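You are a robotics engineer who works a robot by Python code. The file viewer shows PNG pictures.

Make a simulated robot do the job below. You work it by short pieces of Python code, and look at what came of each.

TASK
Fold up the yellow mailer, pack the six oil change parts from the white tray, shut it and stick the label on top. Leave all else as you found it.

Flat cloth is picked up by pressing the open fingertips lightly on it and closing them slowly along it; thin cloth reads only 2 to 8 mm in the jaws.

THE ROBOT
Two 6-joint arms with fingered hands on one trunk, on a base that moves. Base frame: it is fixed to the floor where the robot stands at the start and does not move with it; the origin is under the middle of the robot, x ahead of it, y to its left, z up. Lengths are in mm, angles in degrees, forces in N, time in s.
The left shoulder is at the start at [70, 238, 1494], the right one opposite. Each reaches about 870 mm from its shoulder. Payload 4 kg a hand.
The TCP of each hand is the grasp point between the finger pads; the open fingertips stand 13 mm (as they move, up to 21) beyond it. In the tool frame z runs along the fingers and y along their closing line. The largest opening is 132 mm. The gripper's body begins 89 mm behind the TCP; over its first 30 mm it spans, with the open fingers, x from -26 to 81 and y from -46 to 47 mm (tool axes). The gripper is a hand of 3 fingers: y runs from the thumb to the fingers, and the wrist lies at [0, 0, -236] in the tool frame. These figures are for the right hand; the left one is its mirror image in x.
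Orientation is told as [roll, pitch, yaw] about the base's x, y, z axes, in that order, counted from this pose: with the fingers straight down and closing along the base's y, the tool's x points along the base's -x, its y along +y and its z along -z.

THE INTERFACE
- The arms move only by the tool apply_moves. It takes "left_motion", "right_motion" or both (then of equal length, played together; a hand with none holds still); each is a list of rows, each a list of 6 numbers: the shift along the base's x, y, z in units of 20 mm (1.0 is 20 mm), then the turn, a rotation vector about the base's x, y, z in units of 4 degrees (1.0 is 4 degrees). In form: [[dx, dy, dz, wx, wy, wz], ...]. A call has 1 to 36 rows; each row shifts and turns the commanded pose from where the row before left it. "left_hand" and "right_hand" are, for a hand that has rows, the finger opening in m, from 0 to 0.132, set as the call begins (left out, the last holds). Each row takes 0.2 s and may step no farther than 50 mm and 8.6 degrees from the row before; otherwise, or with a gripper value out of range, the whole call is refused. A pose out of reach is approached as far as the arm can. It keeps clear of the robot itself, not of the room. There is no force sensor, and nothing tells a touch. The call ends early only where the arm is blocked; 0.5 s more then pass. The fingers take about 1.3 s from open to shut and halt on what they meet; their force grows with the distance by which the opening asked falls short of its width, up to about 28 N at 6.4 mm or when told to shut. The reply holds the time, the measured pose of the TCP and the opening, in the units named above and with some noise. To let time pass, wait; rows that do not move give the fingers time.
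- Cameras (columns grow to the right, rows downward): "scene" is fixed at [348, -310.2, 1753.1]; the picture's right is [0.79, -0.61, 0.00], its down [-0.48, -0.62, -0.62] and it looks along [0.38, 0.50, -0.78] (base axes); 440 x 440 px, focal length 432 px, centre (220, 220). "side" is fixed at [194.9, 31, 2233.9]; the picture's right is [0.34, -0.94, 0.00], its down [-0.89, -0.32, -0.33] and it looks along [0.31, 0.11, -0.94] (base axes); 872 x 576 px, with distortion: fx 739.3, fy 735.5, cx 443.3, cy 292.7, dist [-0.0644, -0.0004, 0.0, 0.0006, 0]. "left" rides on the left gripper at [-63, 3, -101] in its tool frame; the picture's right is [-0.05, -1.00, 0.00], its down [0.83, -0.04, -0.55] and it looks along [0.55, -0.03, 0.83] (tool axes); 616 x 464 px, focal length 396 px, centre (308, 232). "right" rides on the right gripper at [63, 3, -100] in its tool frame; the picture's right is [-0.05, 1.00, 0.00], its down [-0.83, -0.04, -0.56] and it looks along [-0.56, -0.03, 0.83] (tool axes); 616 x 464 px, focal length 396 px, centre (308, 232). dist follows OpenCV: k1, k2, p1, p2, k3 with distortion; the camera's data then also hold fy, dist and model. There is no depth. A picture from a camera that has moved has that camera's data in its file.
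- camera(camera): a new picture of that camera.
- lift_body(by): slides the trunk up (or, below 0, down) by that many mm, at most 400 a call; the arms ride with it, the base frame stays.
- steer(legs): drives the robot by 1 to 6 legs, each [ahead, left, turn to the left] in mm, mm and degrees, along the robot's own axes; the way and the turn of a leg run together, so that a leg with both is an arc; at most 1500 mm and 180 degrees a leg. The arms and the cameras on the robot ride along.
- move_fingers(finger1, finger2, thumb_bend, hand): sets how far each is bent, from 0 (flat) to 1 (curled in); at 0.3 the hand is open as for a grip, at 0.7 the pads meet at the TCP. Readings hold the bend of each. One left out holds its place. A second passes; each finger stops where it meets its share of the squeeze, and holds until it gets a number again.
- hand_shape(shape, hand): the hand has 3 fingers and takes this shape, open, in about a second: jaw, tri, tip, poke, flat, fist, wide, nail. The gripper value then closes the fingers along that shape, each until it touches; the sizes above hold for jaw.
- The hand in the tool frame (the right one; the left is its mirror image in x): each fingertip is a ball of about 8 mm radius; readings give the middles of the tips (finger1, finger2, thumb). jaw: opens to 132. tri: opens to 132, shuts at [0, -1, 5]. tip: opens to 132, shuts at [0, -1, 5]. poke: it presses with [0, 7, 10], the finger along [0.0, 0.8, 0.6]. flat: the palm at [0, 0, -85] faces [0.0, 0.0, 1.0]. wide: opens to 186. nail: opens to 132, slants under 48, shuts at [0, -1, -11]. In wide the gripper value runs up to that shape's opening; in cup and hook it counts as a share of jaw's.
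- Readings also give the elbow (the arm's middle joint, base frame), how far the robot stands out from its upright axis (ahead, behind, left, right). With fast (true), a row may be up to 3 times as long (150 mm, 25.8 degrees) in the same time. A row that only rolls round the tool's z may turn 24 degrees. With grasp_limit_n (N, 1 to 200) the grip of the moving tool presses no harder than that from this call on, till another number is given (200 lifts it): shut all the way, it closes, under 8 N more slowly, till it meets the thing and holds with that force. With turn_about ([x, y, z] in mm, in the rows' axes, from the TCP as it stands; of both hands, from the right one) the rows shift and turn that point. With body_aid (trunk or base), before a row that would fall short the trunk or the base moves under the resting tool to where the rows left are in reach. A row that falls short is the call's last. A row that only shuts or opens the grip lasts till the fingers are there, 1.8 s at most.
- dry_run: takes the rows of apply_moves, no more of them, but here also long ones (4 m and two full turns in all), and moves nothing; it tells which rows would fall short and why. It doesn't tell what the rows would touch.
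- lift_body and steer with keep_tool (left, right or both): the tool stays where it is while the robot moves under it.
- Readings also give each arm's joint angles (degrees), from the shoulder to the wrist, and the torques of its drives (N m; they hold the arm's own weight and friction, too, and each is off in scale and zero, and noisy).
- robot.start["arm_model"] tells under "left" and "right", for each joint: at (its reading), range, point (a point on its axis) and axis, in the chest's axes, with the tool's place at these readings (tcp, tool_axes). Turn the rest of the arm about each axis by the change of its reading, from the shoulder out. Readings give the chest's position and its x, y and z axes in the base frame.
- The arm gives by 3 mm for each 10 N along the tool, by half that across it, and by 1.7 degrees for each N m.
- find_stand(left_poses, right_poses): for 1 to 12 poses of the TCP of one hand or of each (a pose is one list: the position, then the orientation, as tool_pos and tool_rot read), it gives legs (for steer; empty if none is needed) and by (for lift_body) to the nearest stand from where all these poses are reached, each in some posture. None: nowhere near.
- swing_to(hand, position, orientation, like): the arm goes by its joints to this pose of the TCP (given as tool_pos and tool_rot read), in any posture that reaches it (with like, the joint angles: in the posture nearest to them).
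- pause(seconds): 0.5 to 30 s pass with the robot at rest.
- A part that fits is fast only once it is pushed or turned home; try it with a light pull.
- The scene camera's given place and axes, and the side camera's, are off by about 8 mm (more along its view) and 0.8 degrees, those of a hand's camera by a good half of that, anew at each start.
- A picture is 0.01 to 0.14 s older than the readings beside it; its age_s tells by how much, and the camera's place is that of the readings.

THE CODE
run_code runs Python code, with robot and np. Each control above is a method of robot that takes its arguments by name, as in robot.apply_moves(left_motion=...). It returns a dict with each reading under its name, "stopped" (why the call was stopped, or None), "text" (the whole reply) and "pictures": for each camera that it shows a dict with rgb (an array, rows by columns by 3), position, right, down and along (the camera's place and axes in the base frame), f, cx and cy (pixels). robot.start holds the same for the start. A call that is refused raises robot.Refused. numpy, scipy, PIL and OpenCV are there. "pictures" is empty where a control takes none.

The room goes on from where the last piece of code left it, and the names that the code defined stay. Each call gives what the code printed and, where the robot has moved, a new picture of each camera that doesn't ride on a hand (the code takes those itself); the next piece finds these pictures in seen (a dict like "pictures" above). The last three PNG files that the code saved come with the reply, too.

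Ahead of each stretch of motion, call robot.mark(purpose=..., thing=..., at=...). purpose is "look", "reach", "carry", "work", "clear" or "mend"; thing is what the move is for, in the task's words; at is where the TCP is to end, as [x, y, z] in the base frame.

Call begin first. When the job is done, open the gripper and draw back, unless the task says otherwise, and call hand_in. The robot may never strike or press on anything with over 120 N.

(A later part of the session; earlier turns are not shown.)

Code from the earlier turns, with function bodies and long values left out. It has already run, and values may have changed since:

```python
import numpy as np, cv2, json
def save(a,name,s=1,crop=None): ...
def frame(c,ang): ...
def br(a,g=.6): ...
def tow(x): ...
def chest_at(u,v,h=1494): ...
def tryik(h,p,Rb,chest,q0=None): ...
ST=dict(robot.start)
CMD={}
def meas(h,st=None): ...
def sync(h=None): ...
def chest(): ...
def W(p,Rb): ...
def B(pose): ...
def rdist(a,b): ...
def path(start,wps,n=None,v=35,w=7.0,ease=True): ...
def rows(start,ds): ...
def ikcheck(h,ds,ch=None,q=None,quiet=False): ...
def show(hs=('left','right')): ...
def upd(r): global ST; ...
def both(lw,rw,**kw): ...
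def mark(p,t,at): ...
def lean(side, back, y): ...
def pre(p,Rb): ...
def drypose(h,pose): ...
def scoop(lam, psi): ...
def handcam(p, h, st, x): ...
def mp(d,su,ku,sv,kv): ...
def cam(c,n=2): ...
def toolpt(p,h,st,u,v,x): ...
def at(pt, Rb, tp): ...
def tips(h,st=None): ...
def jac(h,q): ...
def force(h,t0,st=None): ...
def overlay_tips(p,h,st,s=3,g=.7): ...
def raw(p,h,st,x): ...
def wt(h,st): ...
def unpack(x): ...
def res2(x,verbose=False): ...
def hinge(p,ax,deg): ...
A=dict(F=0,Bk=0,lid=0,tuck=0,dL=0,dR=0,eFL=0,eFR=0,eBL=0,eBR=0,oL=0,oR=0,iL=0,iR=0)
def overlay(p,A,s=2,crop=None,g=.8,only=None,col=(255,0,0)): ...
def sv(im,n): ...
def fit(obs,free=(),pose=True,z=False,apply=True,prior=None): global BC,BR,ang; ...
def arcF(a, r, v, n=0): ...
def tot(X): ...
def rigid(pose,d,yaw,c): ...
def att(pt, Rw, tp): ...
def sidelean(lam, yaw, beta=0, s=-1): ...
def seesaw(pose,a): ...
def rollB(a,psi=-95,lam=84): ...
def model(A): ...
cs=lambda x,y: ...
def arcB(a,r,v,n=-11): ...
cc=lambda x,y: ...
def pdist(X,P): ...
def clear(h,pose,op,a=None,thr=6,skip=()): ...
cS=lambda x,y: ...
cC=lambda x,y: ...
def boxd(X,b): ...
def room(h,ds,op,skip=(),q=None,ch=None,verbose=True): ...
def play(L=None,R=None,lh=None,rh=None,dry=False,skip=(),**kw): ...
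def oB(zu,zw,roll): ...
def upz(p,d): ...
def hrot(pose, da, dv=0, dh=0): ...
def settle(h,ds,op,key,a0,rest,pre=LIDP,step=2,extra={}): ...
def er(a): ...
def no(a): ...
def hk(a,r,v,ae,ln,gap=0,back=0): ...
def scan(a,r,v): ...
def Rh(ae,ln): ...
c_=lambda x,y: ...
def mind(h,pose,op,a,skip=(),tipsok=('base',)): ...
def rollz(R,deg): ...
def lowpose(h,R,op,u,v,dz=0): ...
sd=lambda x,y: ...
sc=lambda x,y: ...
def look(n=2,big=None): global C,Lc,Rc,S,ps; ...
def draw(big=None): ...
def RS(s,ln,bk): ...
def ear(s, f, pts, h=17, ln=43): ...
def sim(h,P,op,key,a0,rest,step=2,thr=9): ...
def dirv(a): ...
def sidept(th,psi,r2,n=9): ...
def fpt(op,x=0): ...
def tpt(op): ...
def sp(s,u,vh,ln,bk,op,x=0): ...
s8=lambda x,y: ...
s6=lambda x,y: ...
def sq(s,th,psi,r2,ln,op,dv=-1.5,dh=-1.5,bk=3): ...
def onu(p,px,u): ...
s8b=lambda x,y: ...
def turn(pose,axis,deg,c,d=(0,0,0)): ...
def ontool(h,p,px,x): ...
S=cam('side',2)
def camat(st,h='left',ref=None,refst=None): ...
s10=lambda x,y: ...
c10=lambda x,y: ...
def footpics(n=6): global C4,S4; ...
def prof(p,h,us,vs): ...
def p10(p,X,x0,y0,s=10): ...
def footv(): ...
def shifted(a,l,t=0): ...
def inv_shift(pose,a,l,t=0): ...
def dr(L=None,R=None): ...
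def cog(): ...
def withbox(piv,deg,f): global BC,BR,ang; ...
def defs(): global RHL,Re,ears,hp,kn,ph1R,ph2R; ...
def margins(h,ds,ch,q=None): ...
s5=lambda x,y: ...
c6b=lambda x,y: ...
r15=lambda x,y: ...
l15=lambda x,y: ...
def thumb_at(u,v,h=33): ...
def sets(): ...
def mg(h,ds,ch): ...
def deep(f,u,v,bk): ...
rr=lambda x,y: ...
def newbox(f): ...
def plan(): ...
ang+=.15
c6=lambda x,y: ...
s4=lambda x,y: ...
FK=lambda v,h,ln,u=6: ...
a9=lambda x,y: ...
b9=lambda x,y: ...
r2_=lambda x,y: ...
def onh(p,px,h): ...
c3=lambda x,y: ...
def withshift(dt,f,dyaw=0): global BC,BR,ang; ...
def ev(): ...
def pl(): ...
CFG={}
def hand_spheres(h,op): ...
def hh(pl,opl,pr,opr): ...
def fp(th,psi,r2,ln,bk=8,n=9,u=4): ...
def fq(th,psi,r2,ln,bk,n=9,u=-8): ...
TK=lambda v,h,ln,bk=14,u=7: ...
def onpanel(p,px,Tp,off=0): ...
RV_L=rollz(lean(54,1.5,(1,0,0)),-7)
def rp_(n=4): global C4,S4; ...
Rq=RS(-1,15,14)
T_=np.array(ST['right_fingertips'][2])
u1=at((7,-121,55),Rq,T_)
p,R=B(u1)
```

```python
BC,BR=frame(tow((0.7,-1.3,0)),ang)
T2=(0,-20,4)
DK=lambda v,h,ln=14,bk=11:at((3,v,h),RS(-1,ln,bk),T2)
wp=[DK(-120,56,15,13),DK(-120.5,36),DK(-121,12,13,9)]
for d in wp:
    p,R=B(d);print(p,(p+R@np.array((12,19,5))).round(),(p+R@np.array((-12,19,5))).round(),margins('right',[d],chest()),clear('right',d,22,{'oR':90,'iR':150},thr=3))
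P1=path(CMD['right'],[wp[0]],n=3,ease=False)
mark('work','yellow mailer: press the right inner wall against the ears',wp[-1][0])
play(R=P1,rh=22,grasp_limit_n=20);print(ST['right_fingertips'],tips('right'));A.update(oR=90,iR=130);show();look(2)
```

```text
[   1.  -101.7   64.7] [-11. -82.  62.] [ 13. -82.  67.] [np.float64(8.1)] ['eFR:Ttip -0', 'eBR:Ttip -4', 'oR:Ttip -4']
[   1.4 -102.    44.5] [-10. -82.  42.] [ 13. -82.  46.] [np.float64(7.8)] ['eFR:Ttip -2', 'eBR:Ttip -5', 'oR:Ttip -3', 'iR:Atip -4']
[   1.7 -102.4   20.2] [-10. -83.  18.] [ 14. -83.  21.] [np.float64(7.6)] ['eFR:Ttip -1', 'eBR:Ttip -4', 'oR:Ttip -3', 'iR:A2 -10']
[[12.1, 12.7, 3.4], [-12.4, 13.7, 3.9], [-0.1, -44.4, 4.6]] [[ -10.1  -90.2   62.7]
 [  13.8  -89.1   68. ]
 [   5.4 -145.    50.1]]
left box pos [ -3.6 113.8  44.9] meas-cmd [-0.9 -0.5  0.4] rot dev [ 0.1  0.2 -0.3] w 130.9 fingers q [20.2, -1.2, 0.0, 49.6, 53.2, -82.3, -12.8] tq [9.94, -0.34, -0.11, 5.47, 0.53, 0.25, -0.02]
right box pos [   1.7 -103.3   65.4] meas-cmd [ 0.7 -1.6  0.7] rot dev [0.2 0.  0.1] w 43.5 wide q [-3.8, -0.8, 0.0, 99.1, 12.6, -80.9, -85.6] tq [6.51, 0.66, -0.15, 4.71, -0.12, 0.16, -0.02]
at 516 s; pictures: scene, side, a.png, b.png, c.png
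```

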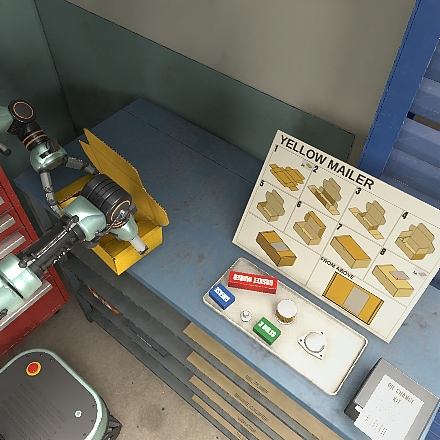

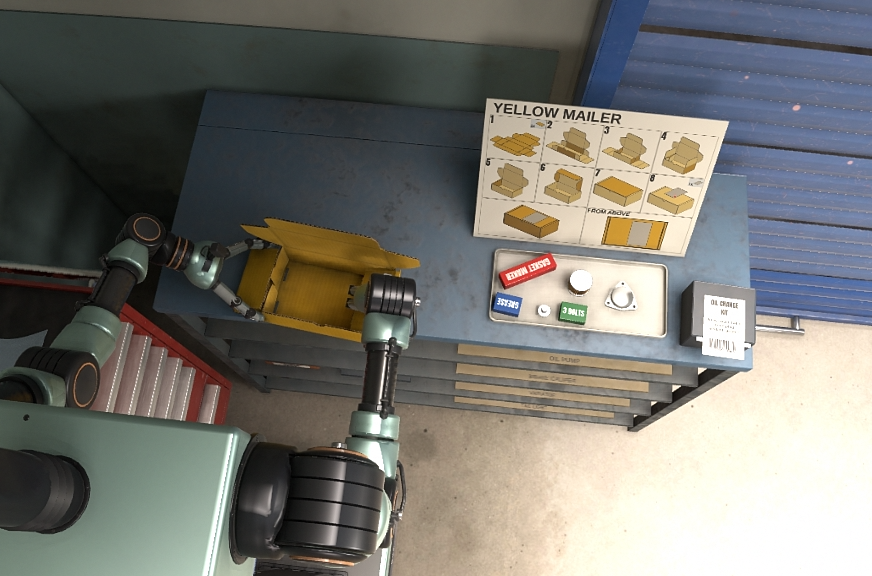

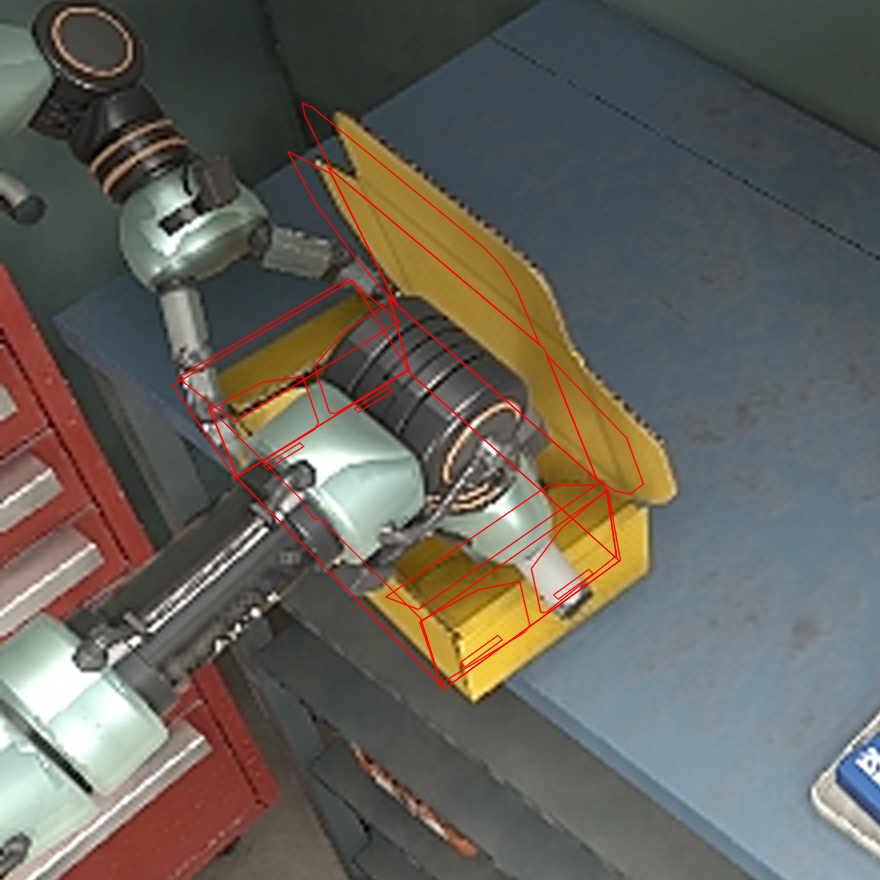

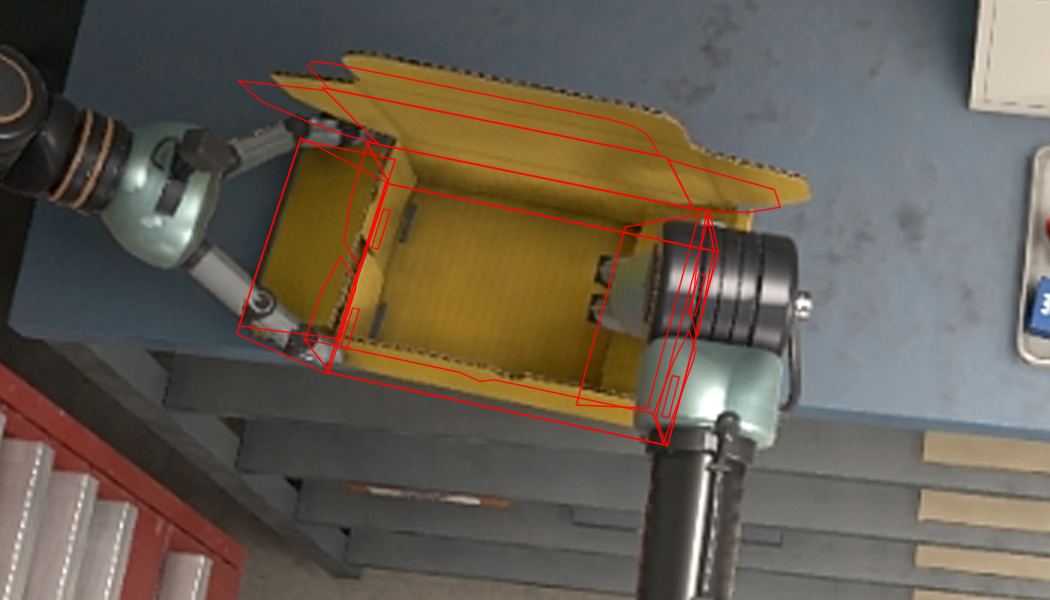

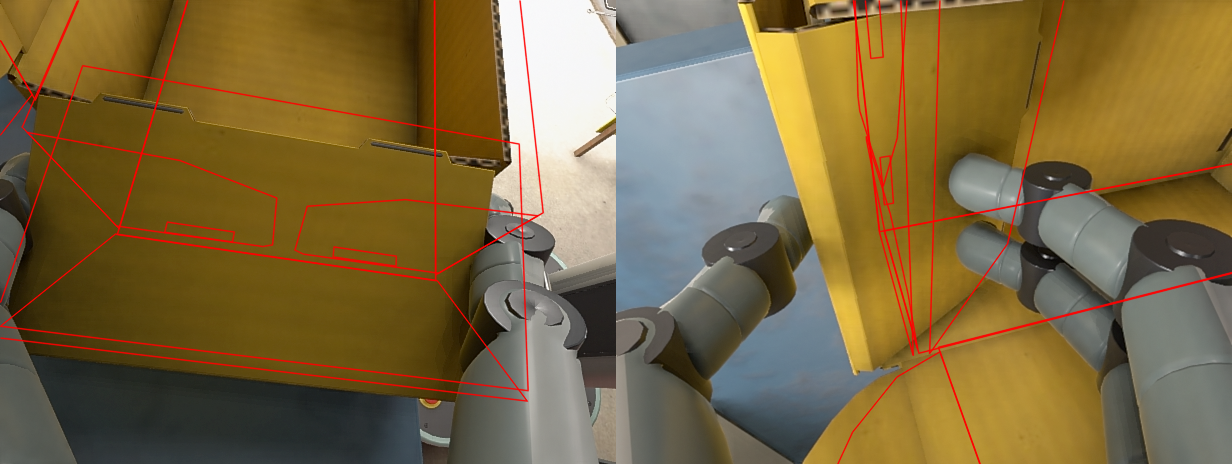

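```python
BC,BR=frame(tow((7,-19,0)),ang+0.3);A.update(oR=79,iR=125,F=86,Bk=83.5,lid=9,oL=42,iL=128);look(4)
save(br(S['rgb'],.8),'a.png',7,(205,205,345,335))
print(tips('left'),tips('right'))
```

```text
[[ 69.4 129.8  46. ]
 [ 84.5 153.6  30.9]
 [-77.5 121.8  46.2]] [[ -17.5  -71.1   62.7]
 [   6.5  -70.1   68. ]
 [  -2.3 -126.    50.1]]
at 516 s; pictures: b.png, c.png, a.png
```

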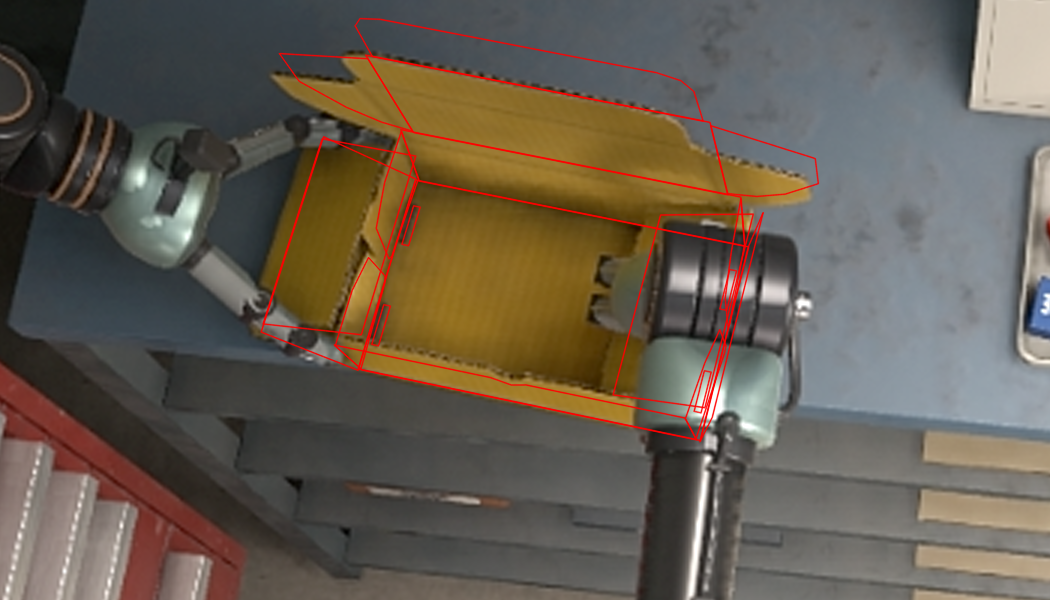

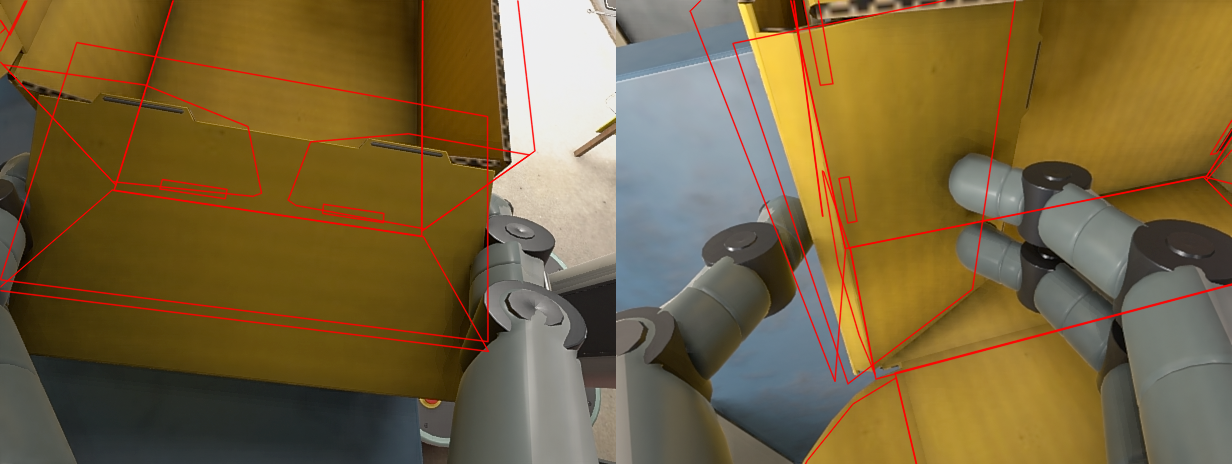

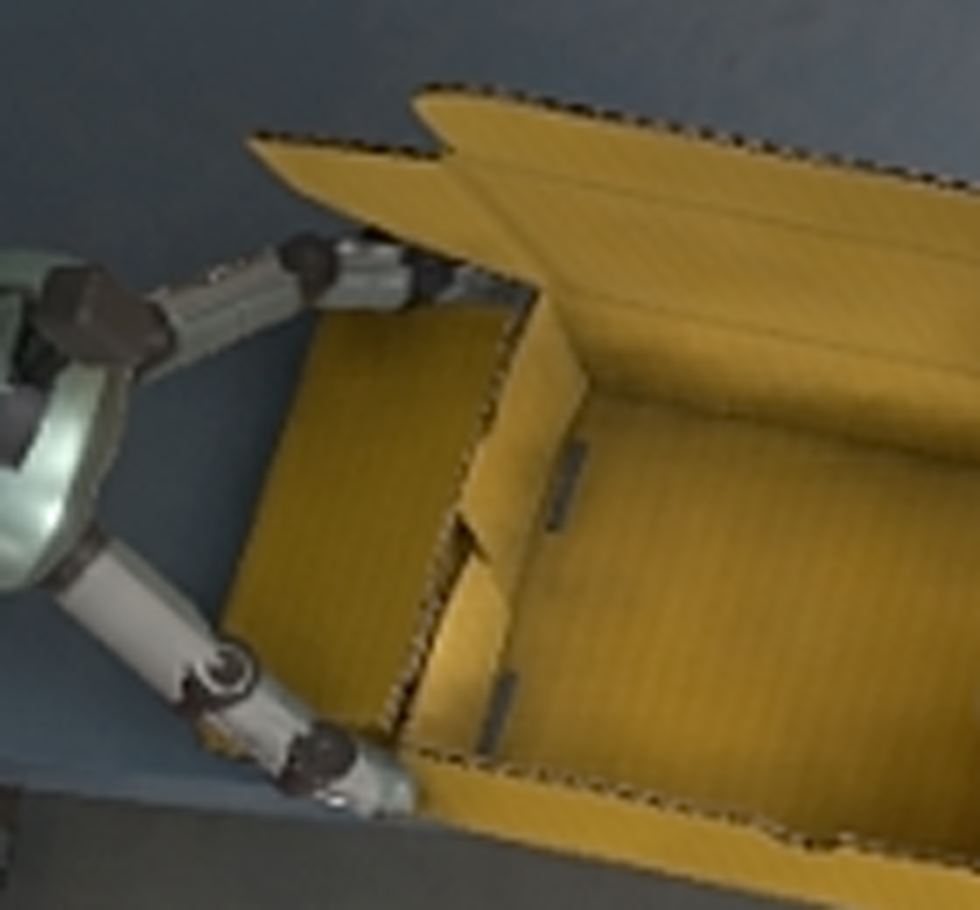

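```python
BC,BR=frame(tow((-1.5,1,0)),ang);A.update(oR=85.5,iR=114,F=89,Bk=87,lid=9,oL=41,iL=118);draw()
print(tips('left'),tips('right'))
for v in(104,100,96):
    d=W((1.5,v,44.5),RV_L);print(v,clear('left',d,176,{'oL':50,'iL':112},thr=3),clear('left',d,136,{'oL':50,'iL':120,'Bk':90,'F':90},thr=2),margins('left',[d],chest()))
```

```text
[[ 70.2 129.1  46. ]
 [ 85.2 153.1  30.9]
 [-76.6 120.4  46.2]] [[ -15.6  -72.2   62.7]
 [   8.3  -71.    68. ]
 [  -0.1 -127.    50.1]]
104 ['dL:A1 2', 'oL:B1 -6', 'iL:B1 -5'] ['F:T2 -10', 'Bk:A2 -4', 'dL:A1 1', 'eFL:T2 -9', 'eBL:A2 -4', 'oL:B1 -6', 'iL:B1 -10'] [np.float64(5.3)]
100 ['F:T2 3', 'dL:A1 -1', 'oL:B1 -5', 'iL:B1 -8'] ['F:T2 -10', 'Bk:A2 -6', 'dL:A1 -2', 'eFL:T2 -11', 'eBL:A2 -6', 'oL:B1 -5', 'iL:B1 -12'] [np.float64(4.9)]
96 ['F:T1 1', 'dL:A1 -3', 'eFL:T1 2', 'oL:B1 -3', 'iL:B1 -9'] ['F:T2 -11', 'Bk:A2 -8', 'dL:A1 -4', 'eFL:T1 -9', 'eBL:A2 -8', 'oL:B1 -2', 'iL:B1 -11'] [np.float64(4.5)]
at 516 s; pictures: a.png, b.png, c.png
```

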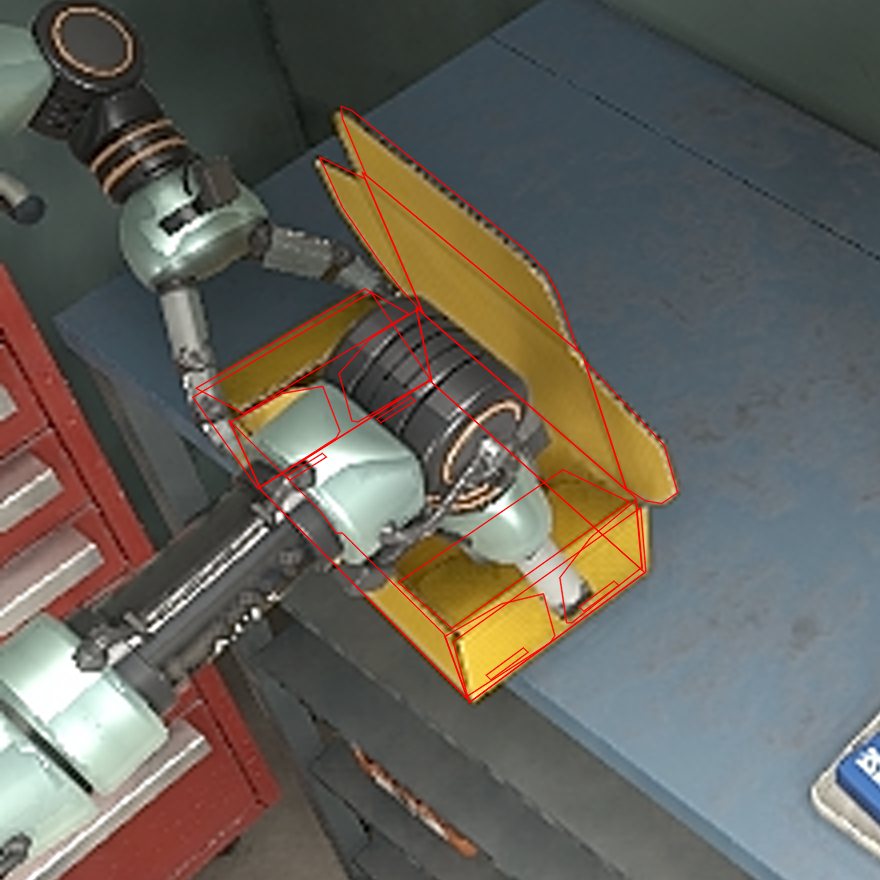

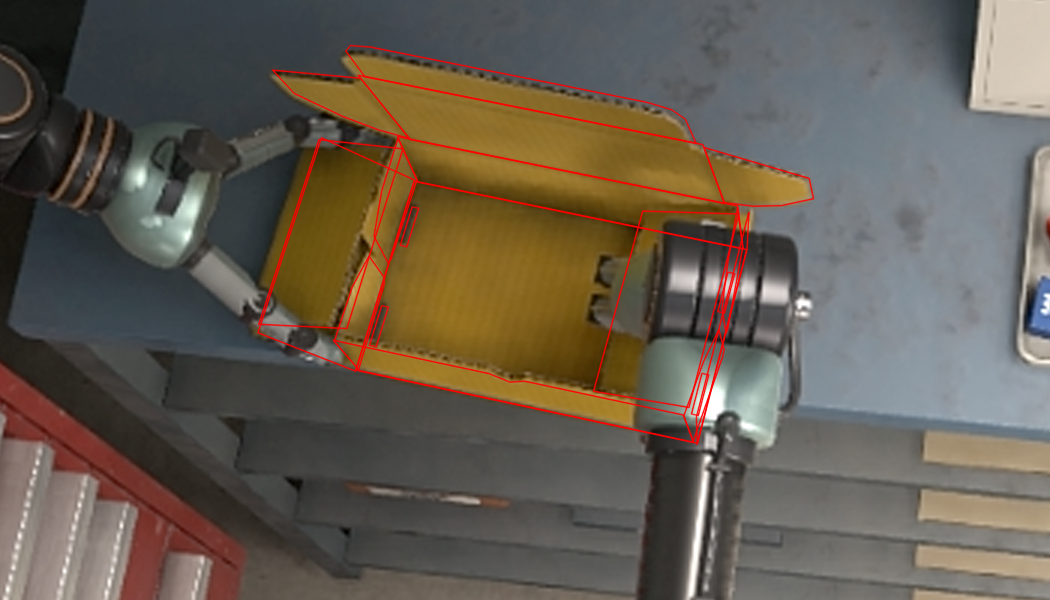

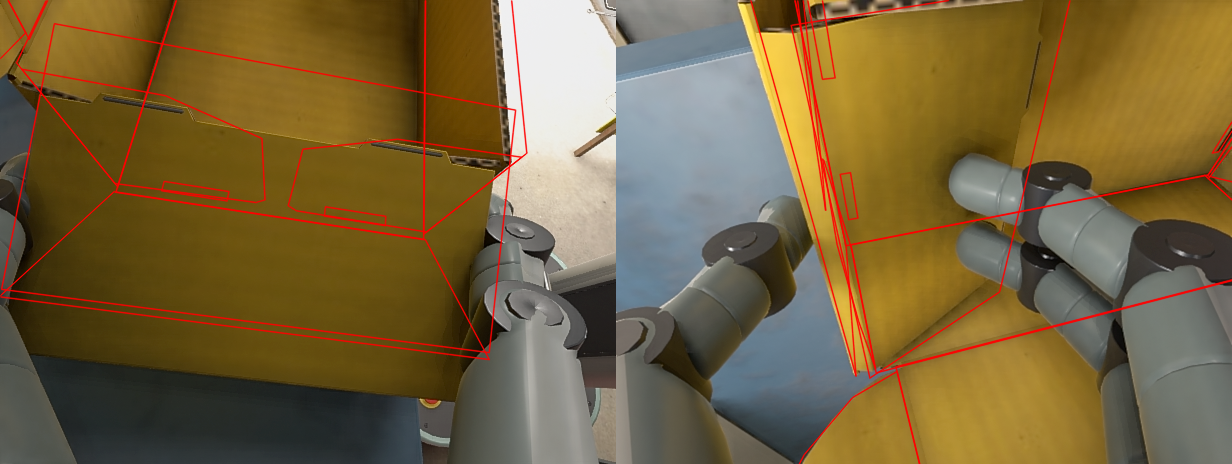

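```python
lc=W((1.5,101,44.5),RV_L)
l_a=turn(CMD['left'],(0,0,1),0,(0,0,0),(5,0,1))
Ld=[l_a]*3+path(l_a,[lc],v=9)
if play(L=Ld,dry=True):
    mark('mend','yellow mailer: hold front and back wall upright',lc[0])
    play(L=Ld[:3],lh=178);print(ST['left_fingertips'],tips('left'))
    if ST['left_width']>160:
        play(L=Ld[3:]);show();print(tips('left'),tips('right'));A.update(oL=50,iL=120);look(2)
```

```text
left room {}
left rows 8 ik err 0.0 margin 5 maxstep 2 end q [ 23.  -4.   0.  45.  51. -79. -13.] []
every row is in reach

[[-11.9, 95.6, -9.4], [12.3, 101.2, -11.1], [0.2, -92.0, -7.1]] [[ 93.3 140.1  51.4]
 [ 96.  156.   32.4]
 [-94.3 130.1  57.4]]
left box pos [  3.2 101.6  44. ] meas-cmd [ 1.7  0.6 -0.5] rot dev [ 0.3 -0.1 -0.1] w 180.9 wide q [22.3, -4.3, 0.0, 46.2, 50.9, -79.2, -12.7] tq [8.86, -2.56, -0.15, 4.57, 0.45, -0.69, 0.04]
right box pos [ -4.9 -86.3  66.1] meas-cmd [-0.4 -2.6  1.4] rot dev [ 0.1 -0.  -0.1] w 34.5 wide q [-3.8, -0.7, 0.0, 99.2, 12.6, -80.9, -85.6] tq [6.8, -0.75, -0.32, 5.77, 0.47, 0.4, -0.03]
[[101.9 111.1  51.2]
 [103.7 127.3  33.2]
 [-94.2 103.6  59.4]] [[ -16.4  -77.7   61.4]
 [   6.5  -78.9   67.6]
 [  -1.5 -125.9   51.6]]
at 520 s; pictures: scene, side, a.png, b.png, c.png
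```

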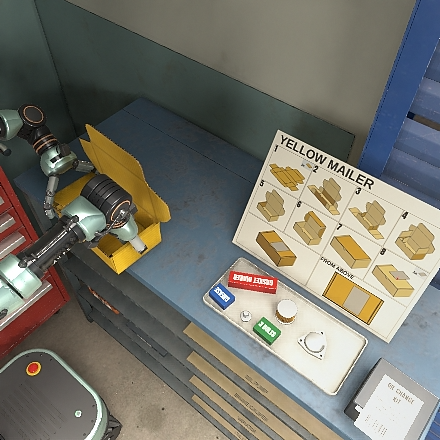

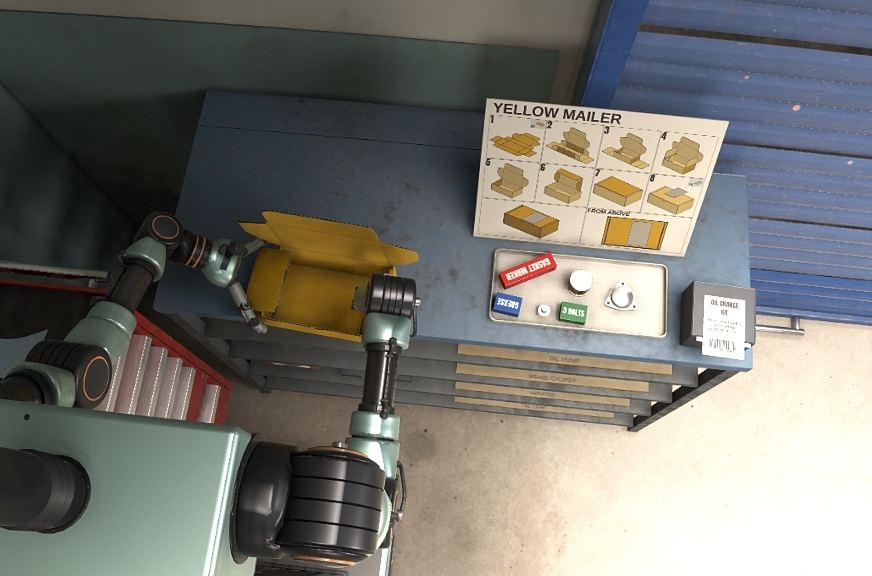

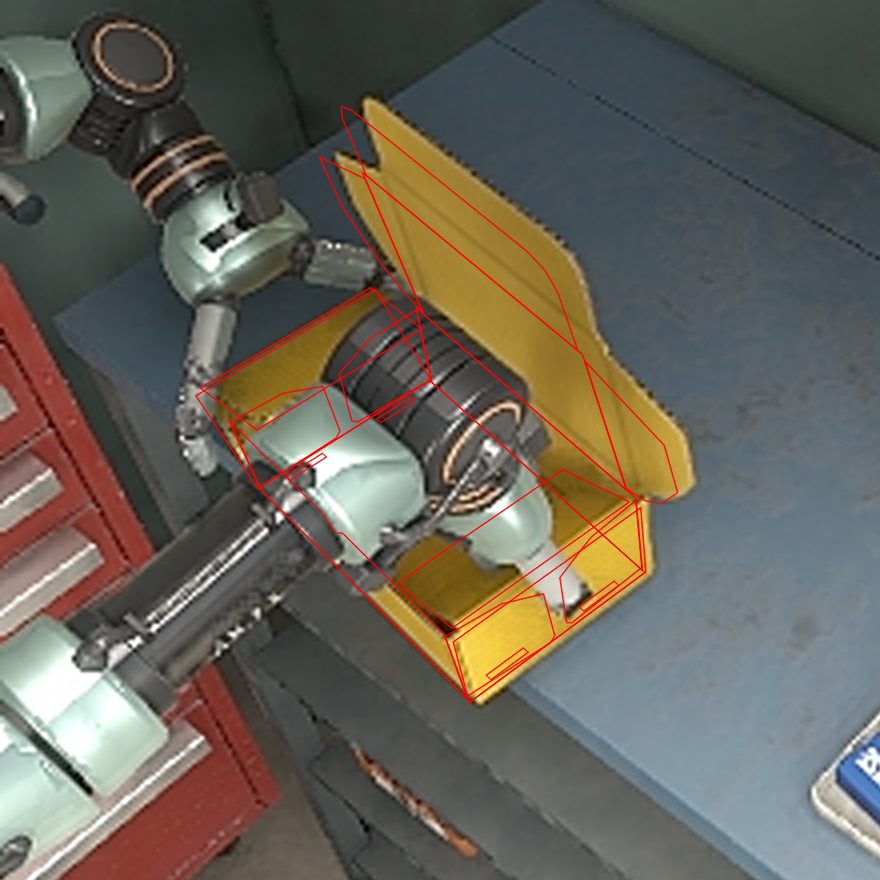

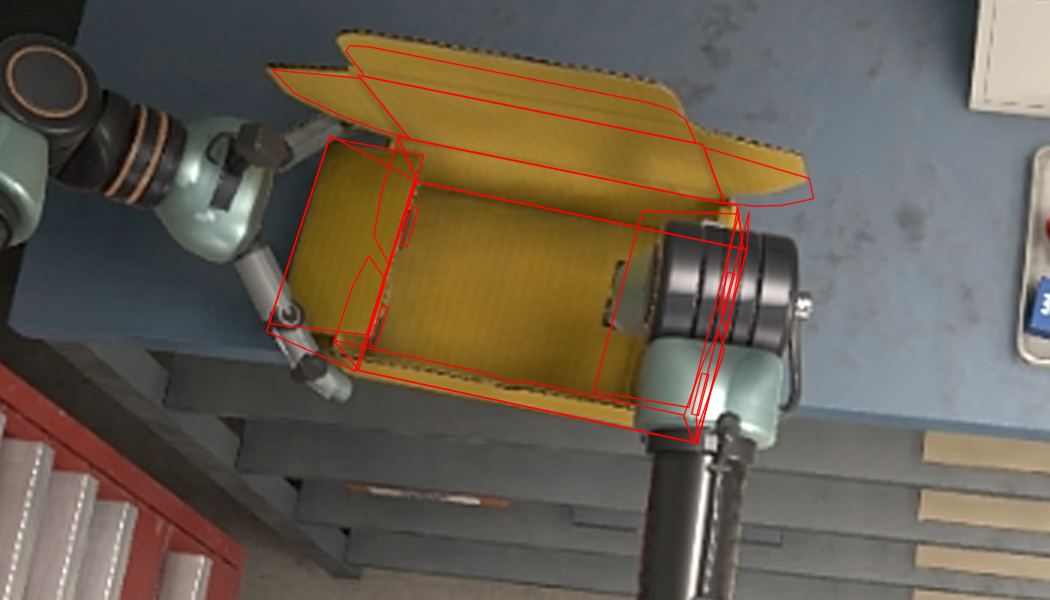

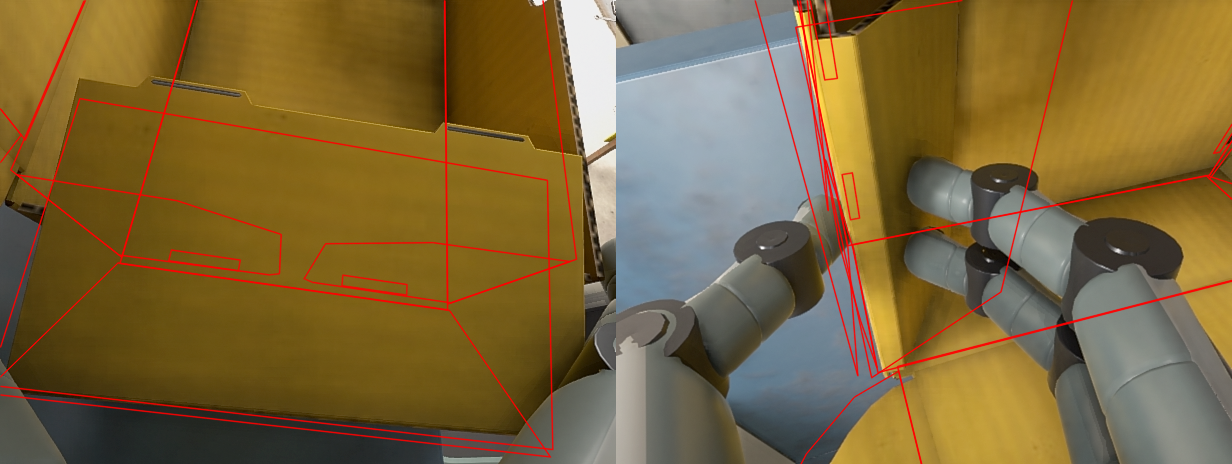

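```python
r=upd(robot.move_fingers(finger1=0.31,thumb_bend=0.31,hand='left'))
print(ST['left_fingertips'],ST['left_bend'],ST['right_fingertips'],ST['right_width']);show();print(tips('left'),tips('right'))
A.update(F=91,Bk=90,oR=91,iR=155,iL=122);look(4)
```

```text
[[-11.8, 72.0, 4.9], [11.9, 96.8, -9.9], [0.2, -93.3, -5.8]] [0.31, 0.07, 0.1] [[11.5, 1.1, 4.4], [-11.6, 0.4, 4.2], [0.4, -37.4, 4.0]] 21.8
left box pos [  2.8 102.1  45. ] meas-cmd [1.3 1.1 0.5] rot dev [ 0.   0.4 -0.1] w 150.8 fingers q [22.6, -4.2, 0.0, 45.8, 51.0, -79.5, -12.3] tq [9.75, -2.67, -0.13, 3.91, 0.15, -0.05, -0.21]
right box pos [ -4.9 -86.2  66.4] meas-cmd [-0.4 -2.5  1.7] rot dev [ 0.1 -0.  -0.1] w 21.8 wide q [-3.8, -0.7, 0.0, 99.2, 12.6, -80.9, -85.6] tq [6.6, -1.51, -0.12, 5.44, 0.35, 0.34, -0.09]
[[ 75.7  97.2  44.7]
 [ 97.2 125.   32. ]
 [-89.8  99.2  57.3]] [[ -15.2  -83.9   60. ]
 [   7.3  -84.7   65.2]
 [  -2.4 -121.3   53.3]]
at 522 s; pictures: scene, side, a.png, b.png, c.png
```

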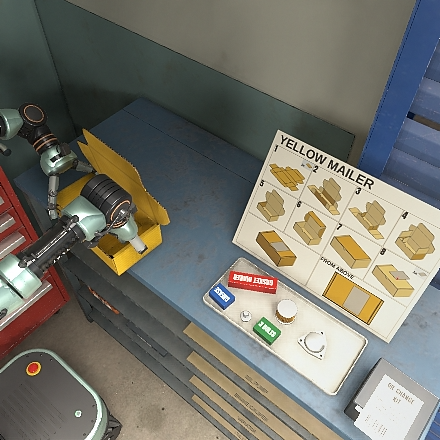

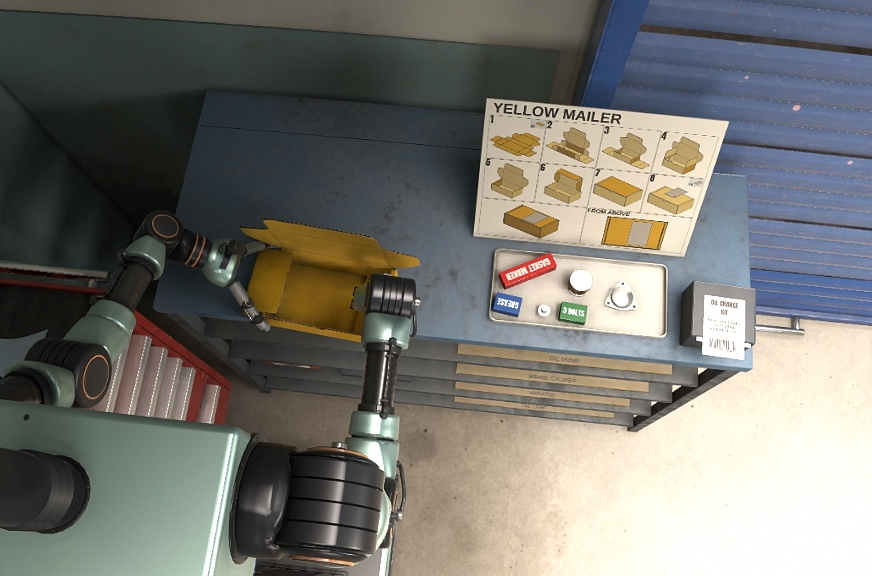

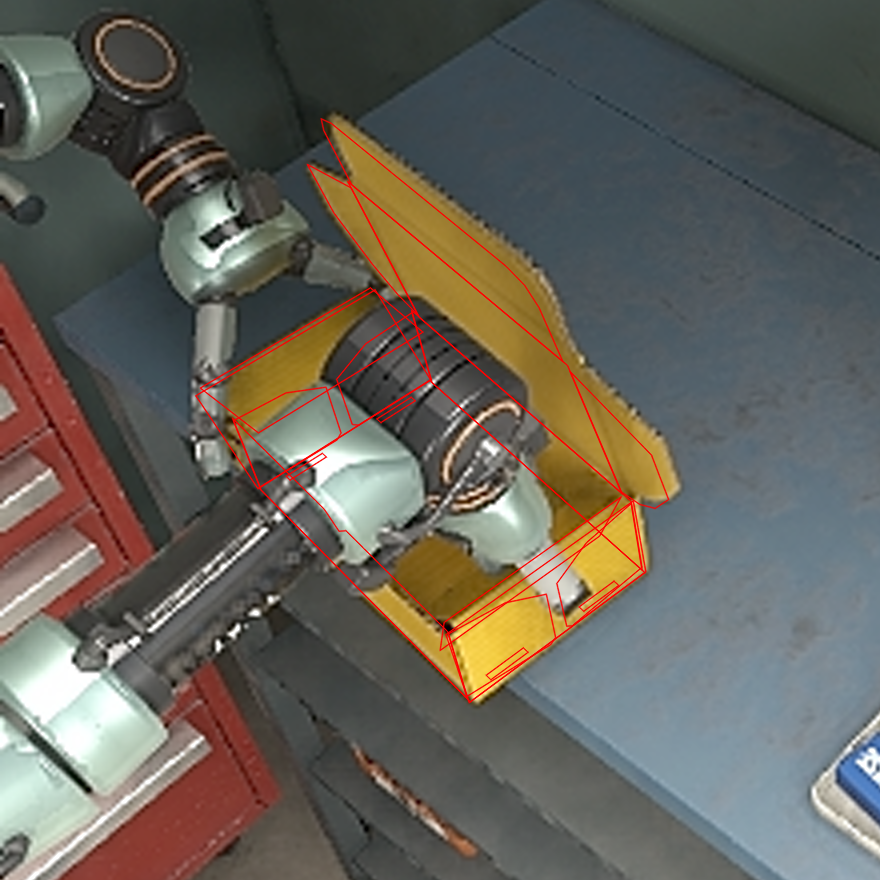

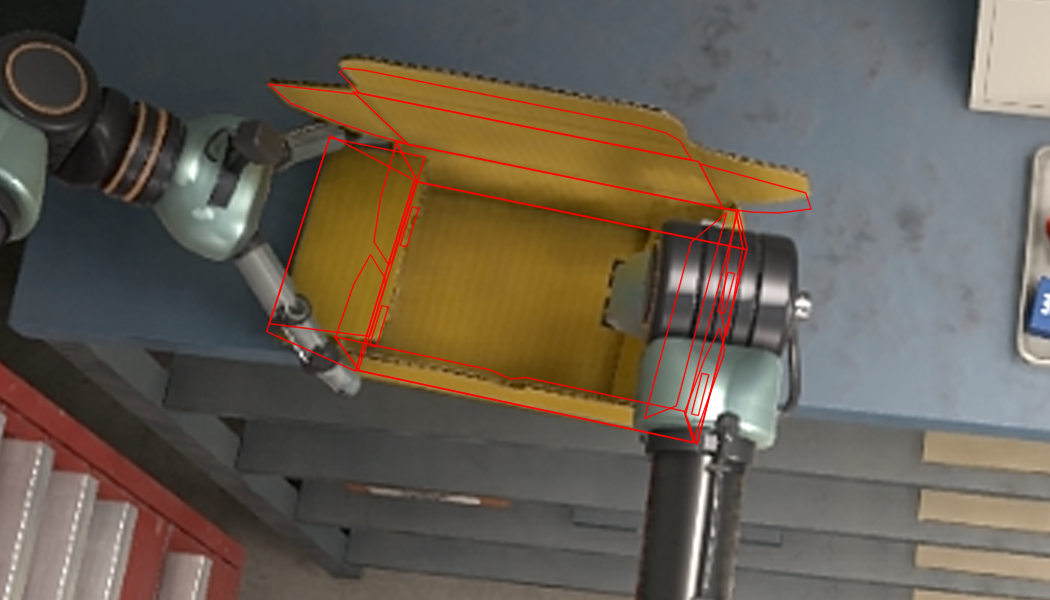

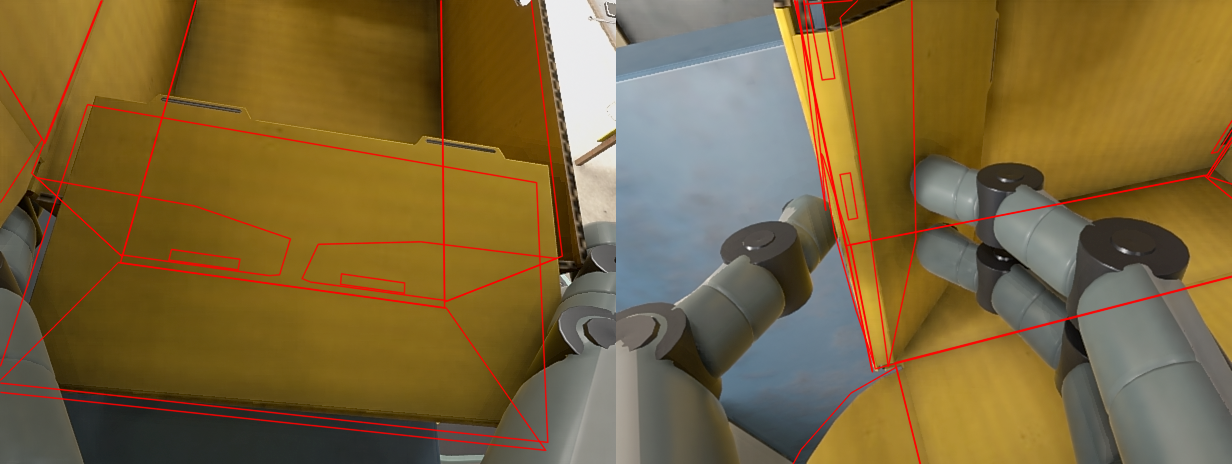

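```python
r=upd(robot.move_fingers(thumb_bend=0.3,hand='left'))
print(ST['left_fingertips'],ST['left_bend'],ST['right_fingertips'],ST['right_width']);show();print(tips('left'),tips('right'))
A.update(oR=89,iR=135);look(4)
```

```text
[[-12.1, 69.7, 4.3], [12.0, 96.3, -9.4], [0.3, -88.3, -4.4]] [0.33, 0.08, 0.15] [[11.5, 1.1, 4.4], [-11.3, 2.3, 4.7], [0.9, -38.5, 5.1]] 22.3
left box pos [  0.7 103.   44.8] meas-cmd [-0.8  2.   0.3] rot dev [ 0.2  0.8 -0.6] w 144.3 fingers q [23.0, -4.2, 0.0, 45.3, 50.7, -80.0, -12.4] tq [9.79, -2.62, -0.15, 4.5, 0.22, 0.76, -0.17]
right box pos [ -4.7 -85.5  66.9] meas-cmd [-0.2 -1.8  2.2] rot dev [ 0.2 -0.1  0.2] w 22.3 wide q [-3.7, -0.7, 0.0, 99.1, 12.6, -81.0, -85.6] tq [6.12, -1.32, 0.01, 5.2, 0.34, 0.13, -0.01]
[[ 71.3  97.6  44.8]
 [ 94.7 124.8  30.8]
 [-86.9 100.2  56.3]] [[ -15.   -83.3   60.4]
 [   7.2  -82.    65.6]
 [  -2.2 -121.4   52.3]]
at 523 s; pictures: scene, side, a.png, b.png, c.png
```

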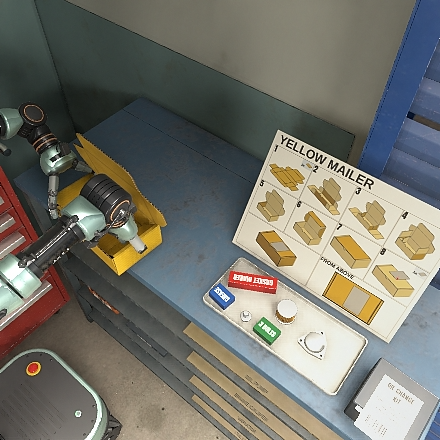

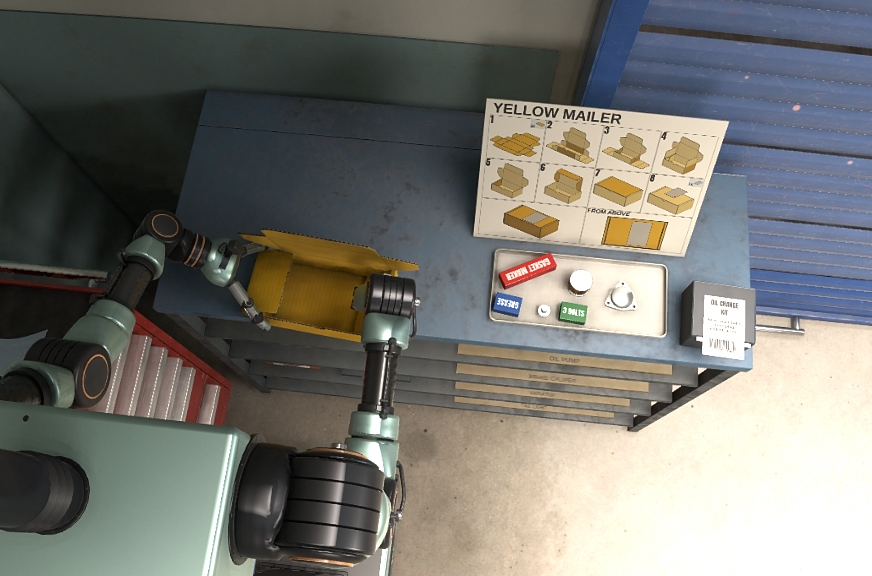

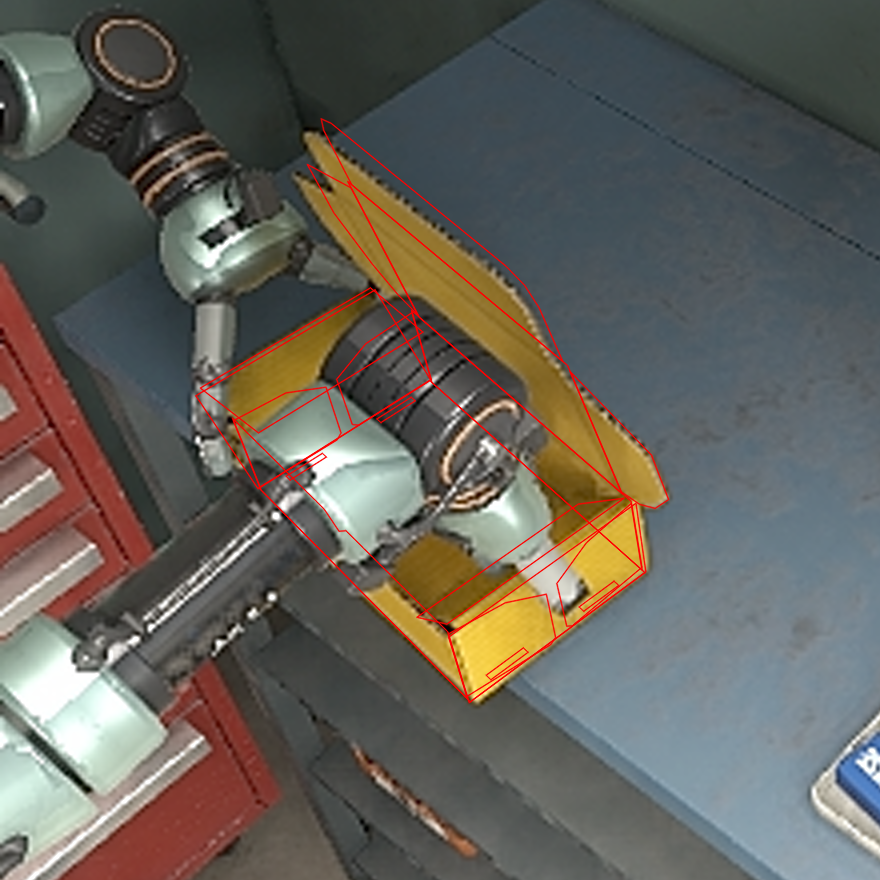

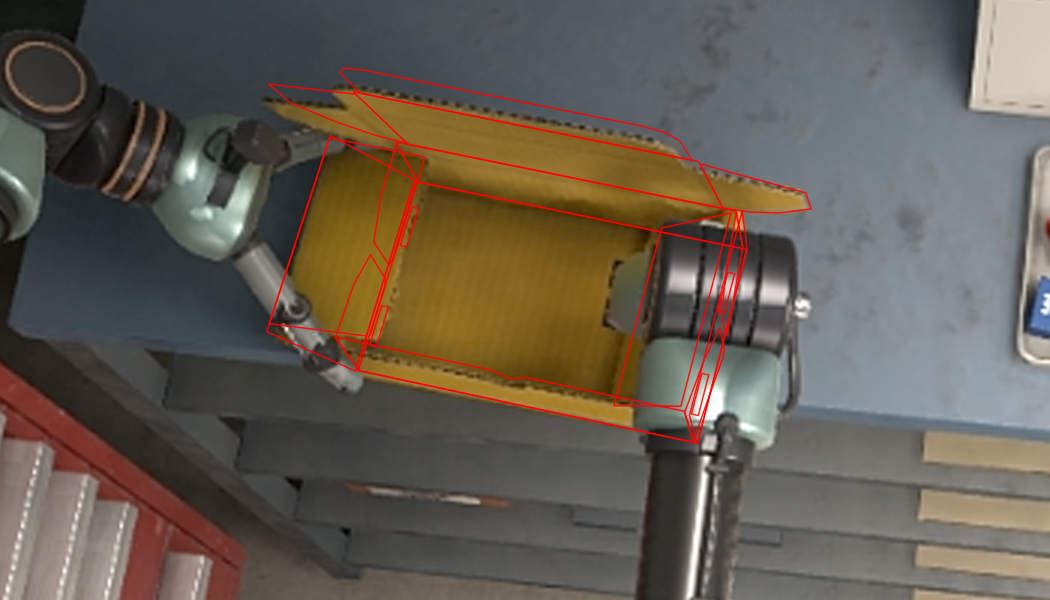

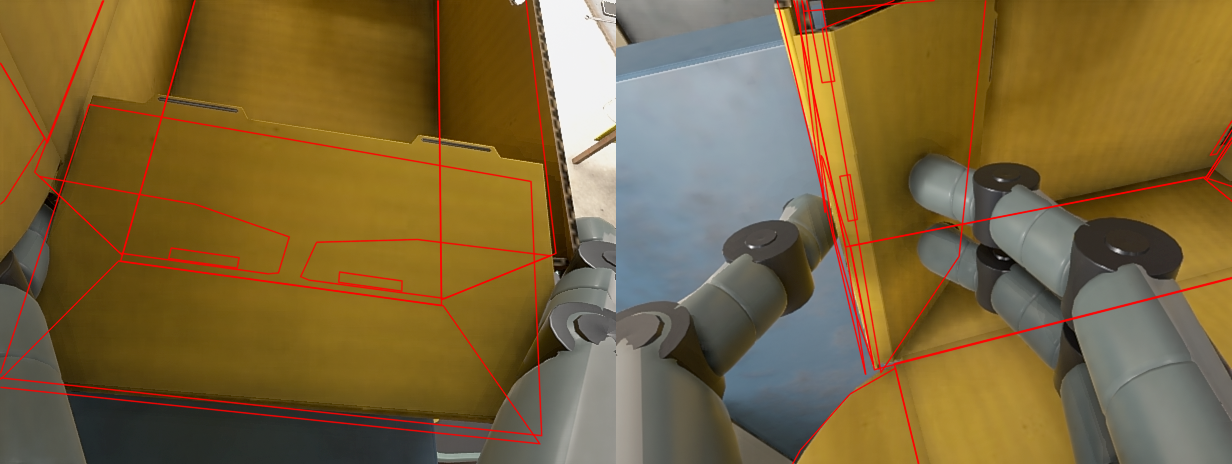

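```python
r=upd(robot.move_fingers(finger1=0.23,hand='left'))
lc=W((-2,106,47),RV_L)
play(L=path(CMD['left'],[lc],n=2,ease=False))
r=upd(robot.move_fingers(finger1=0.3,thumb_bend=0.3,hand='left'))
print(ST['left_fingertips'],ST['left_bend'],ST['right_fingertips'],ST['right_width']);show();print(tips('left'),tips('right'))
look(4)
```

```text
[[-12.1, 78.0, 4.8], [12.1, 94.0, -6.8], [-0.1, -83.8, -1.4]] [0.26, 0.1, 0.15] [[11.5, 1.1, 4.4], [-12.1, 2.4, 3.9], [0.6, -37.0, 4.2]] 22.8
left box pos [ -0.4 105.4  48.2] meas-cmd [ 1.6 -0.6  1.2] rot dev [ 0.2 -0.2  0. ] w 147.4 fingers q [20.8, -3.8, 0.0, 49.3, 51.0, -80.3, -11.6] tq [6.76, -2.14, -0.14, 3.01, -0.26, -0.67, -0.01]
right box pos [ -4.3 -86.3  66.6] meas-cmd [ 0.2 -2.7  1.9] rot dev [ 0.1 -0.  -0. ] w 22.8 wide q [-3.8, -0.7, 0.0, 99.1, 12.6, -80.9, -85.6] tq [6.0, -1.61, -0.17, 5.63, 0.37, 0.34, -0.05]
[[ 78.5 101.1  48.4]
 [ 91.3 125.9  34.4]
 [-83.6  99.5  56.3]] [[ -14.6  -84.1   60.2]
 [   8.2  -83.    66.3]
 [  -1.9 -121.1   53.4]]
at 527 s; pictures: scene, side, a.png, b.png, c.png
```

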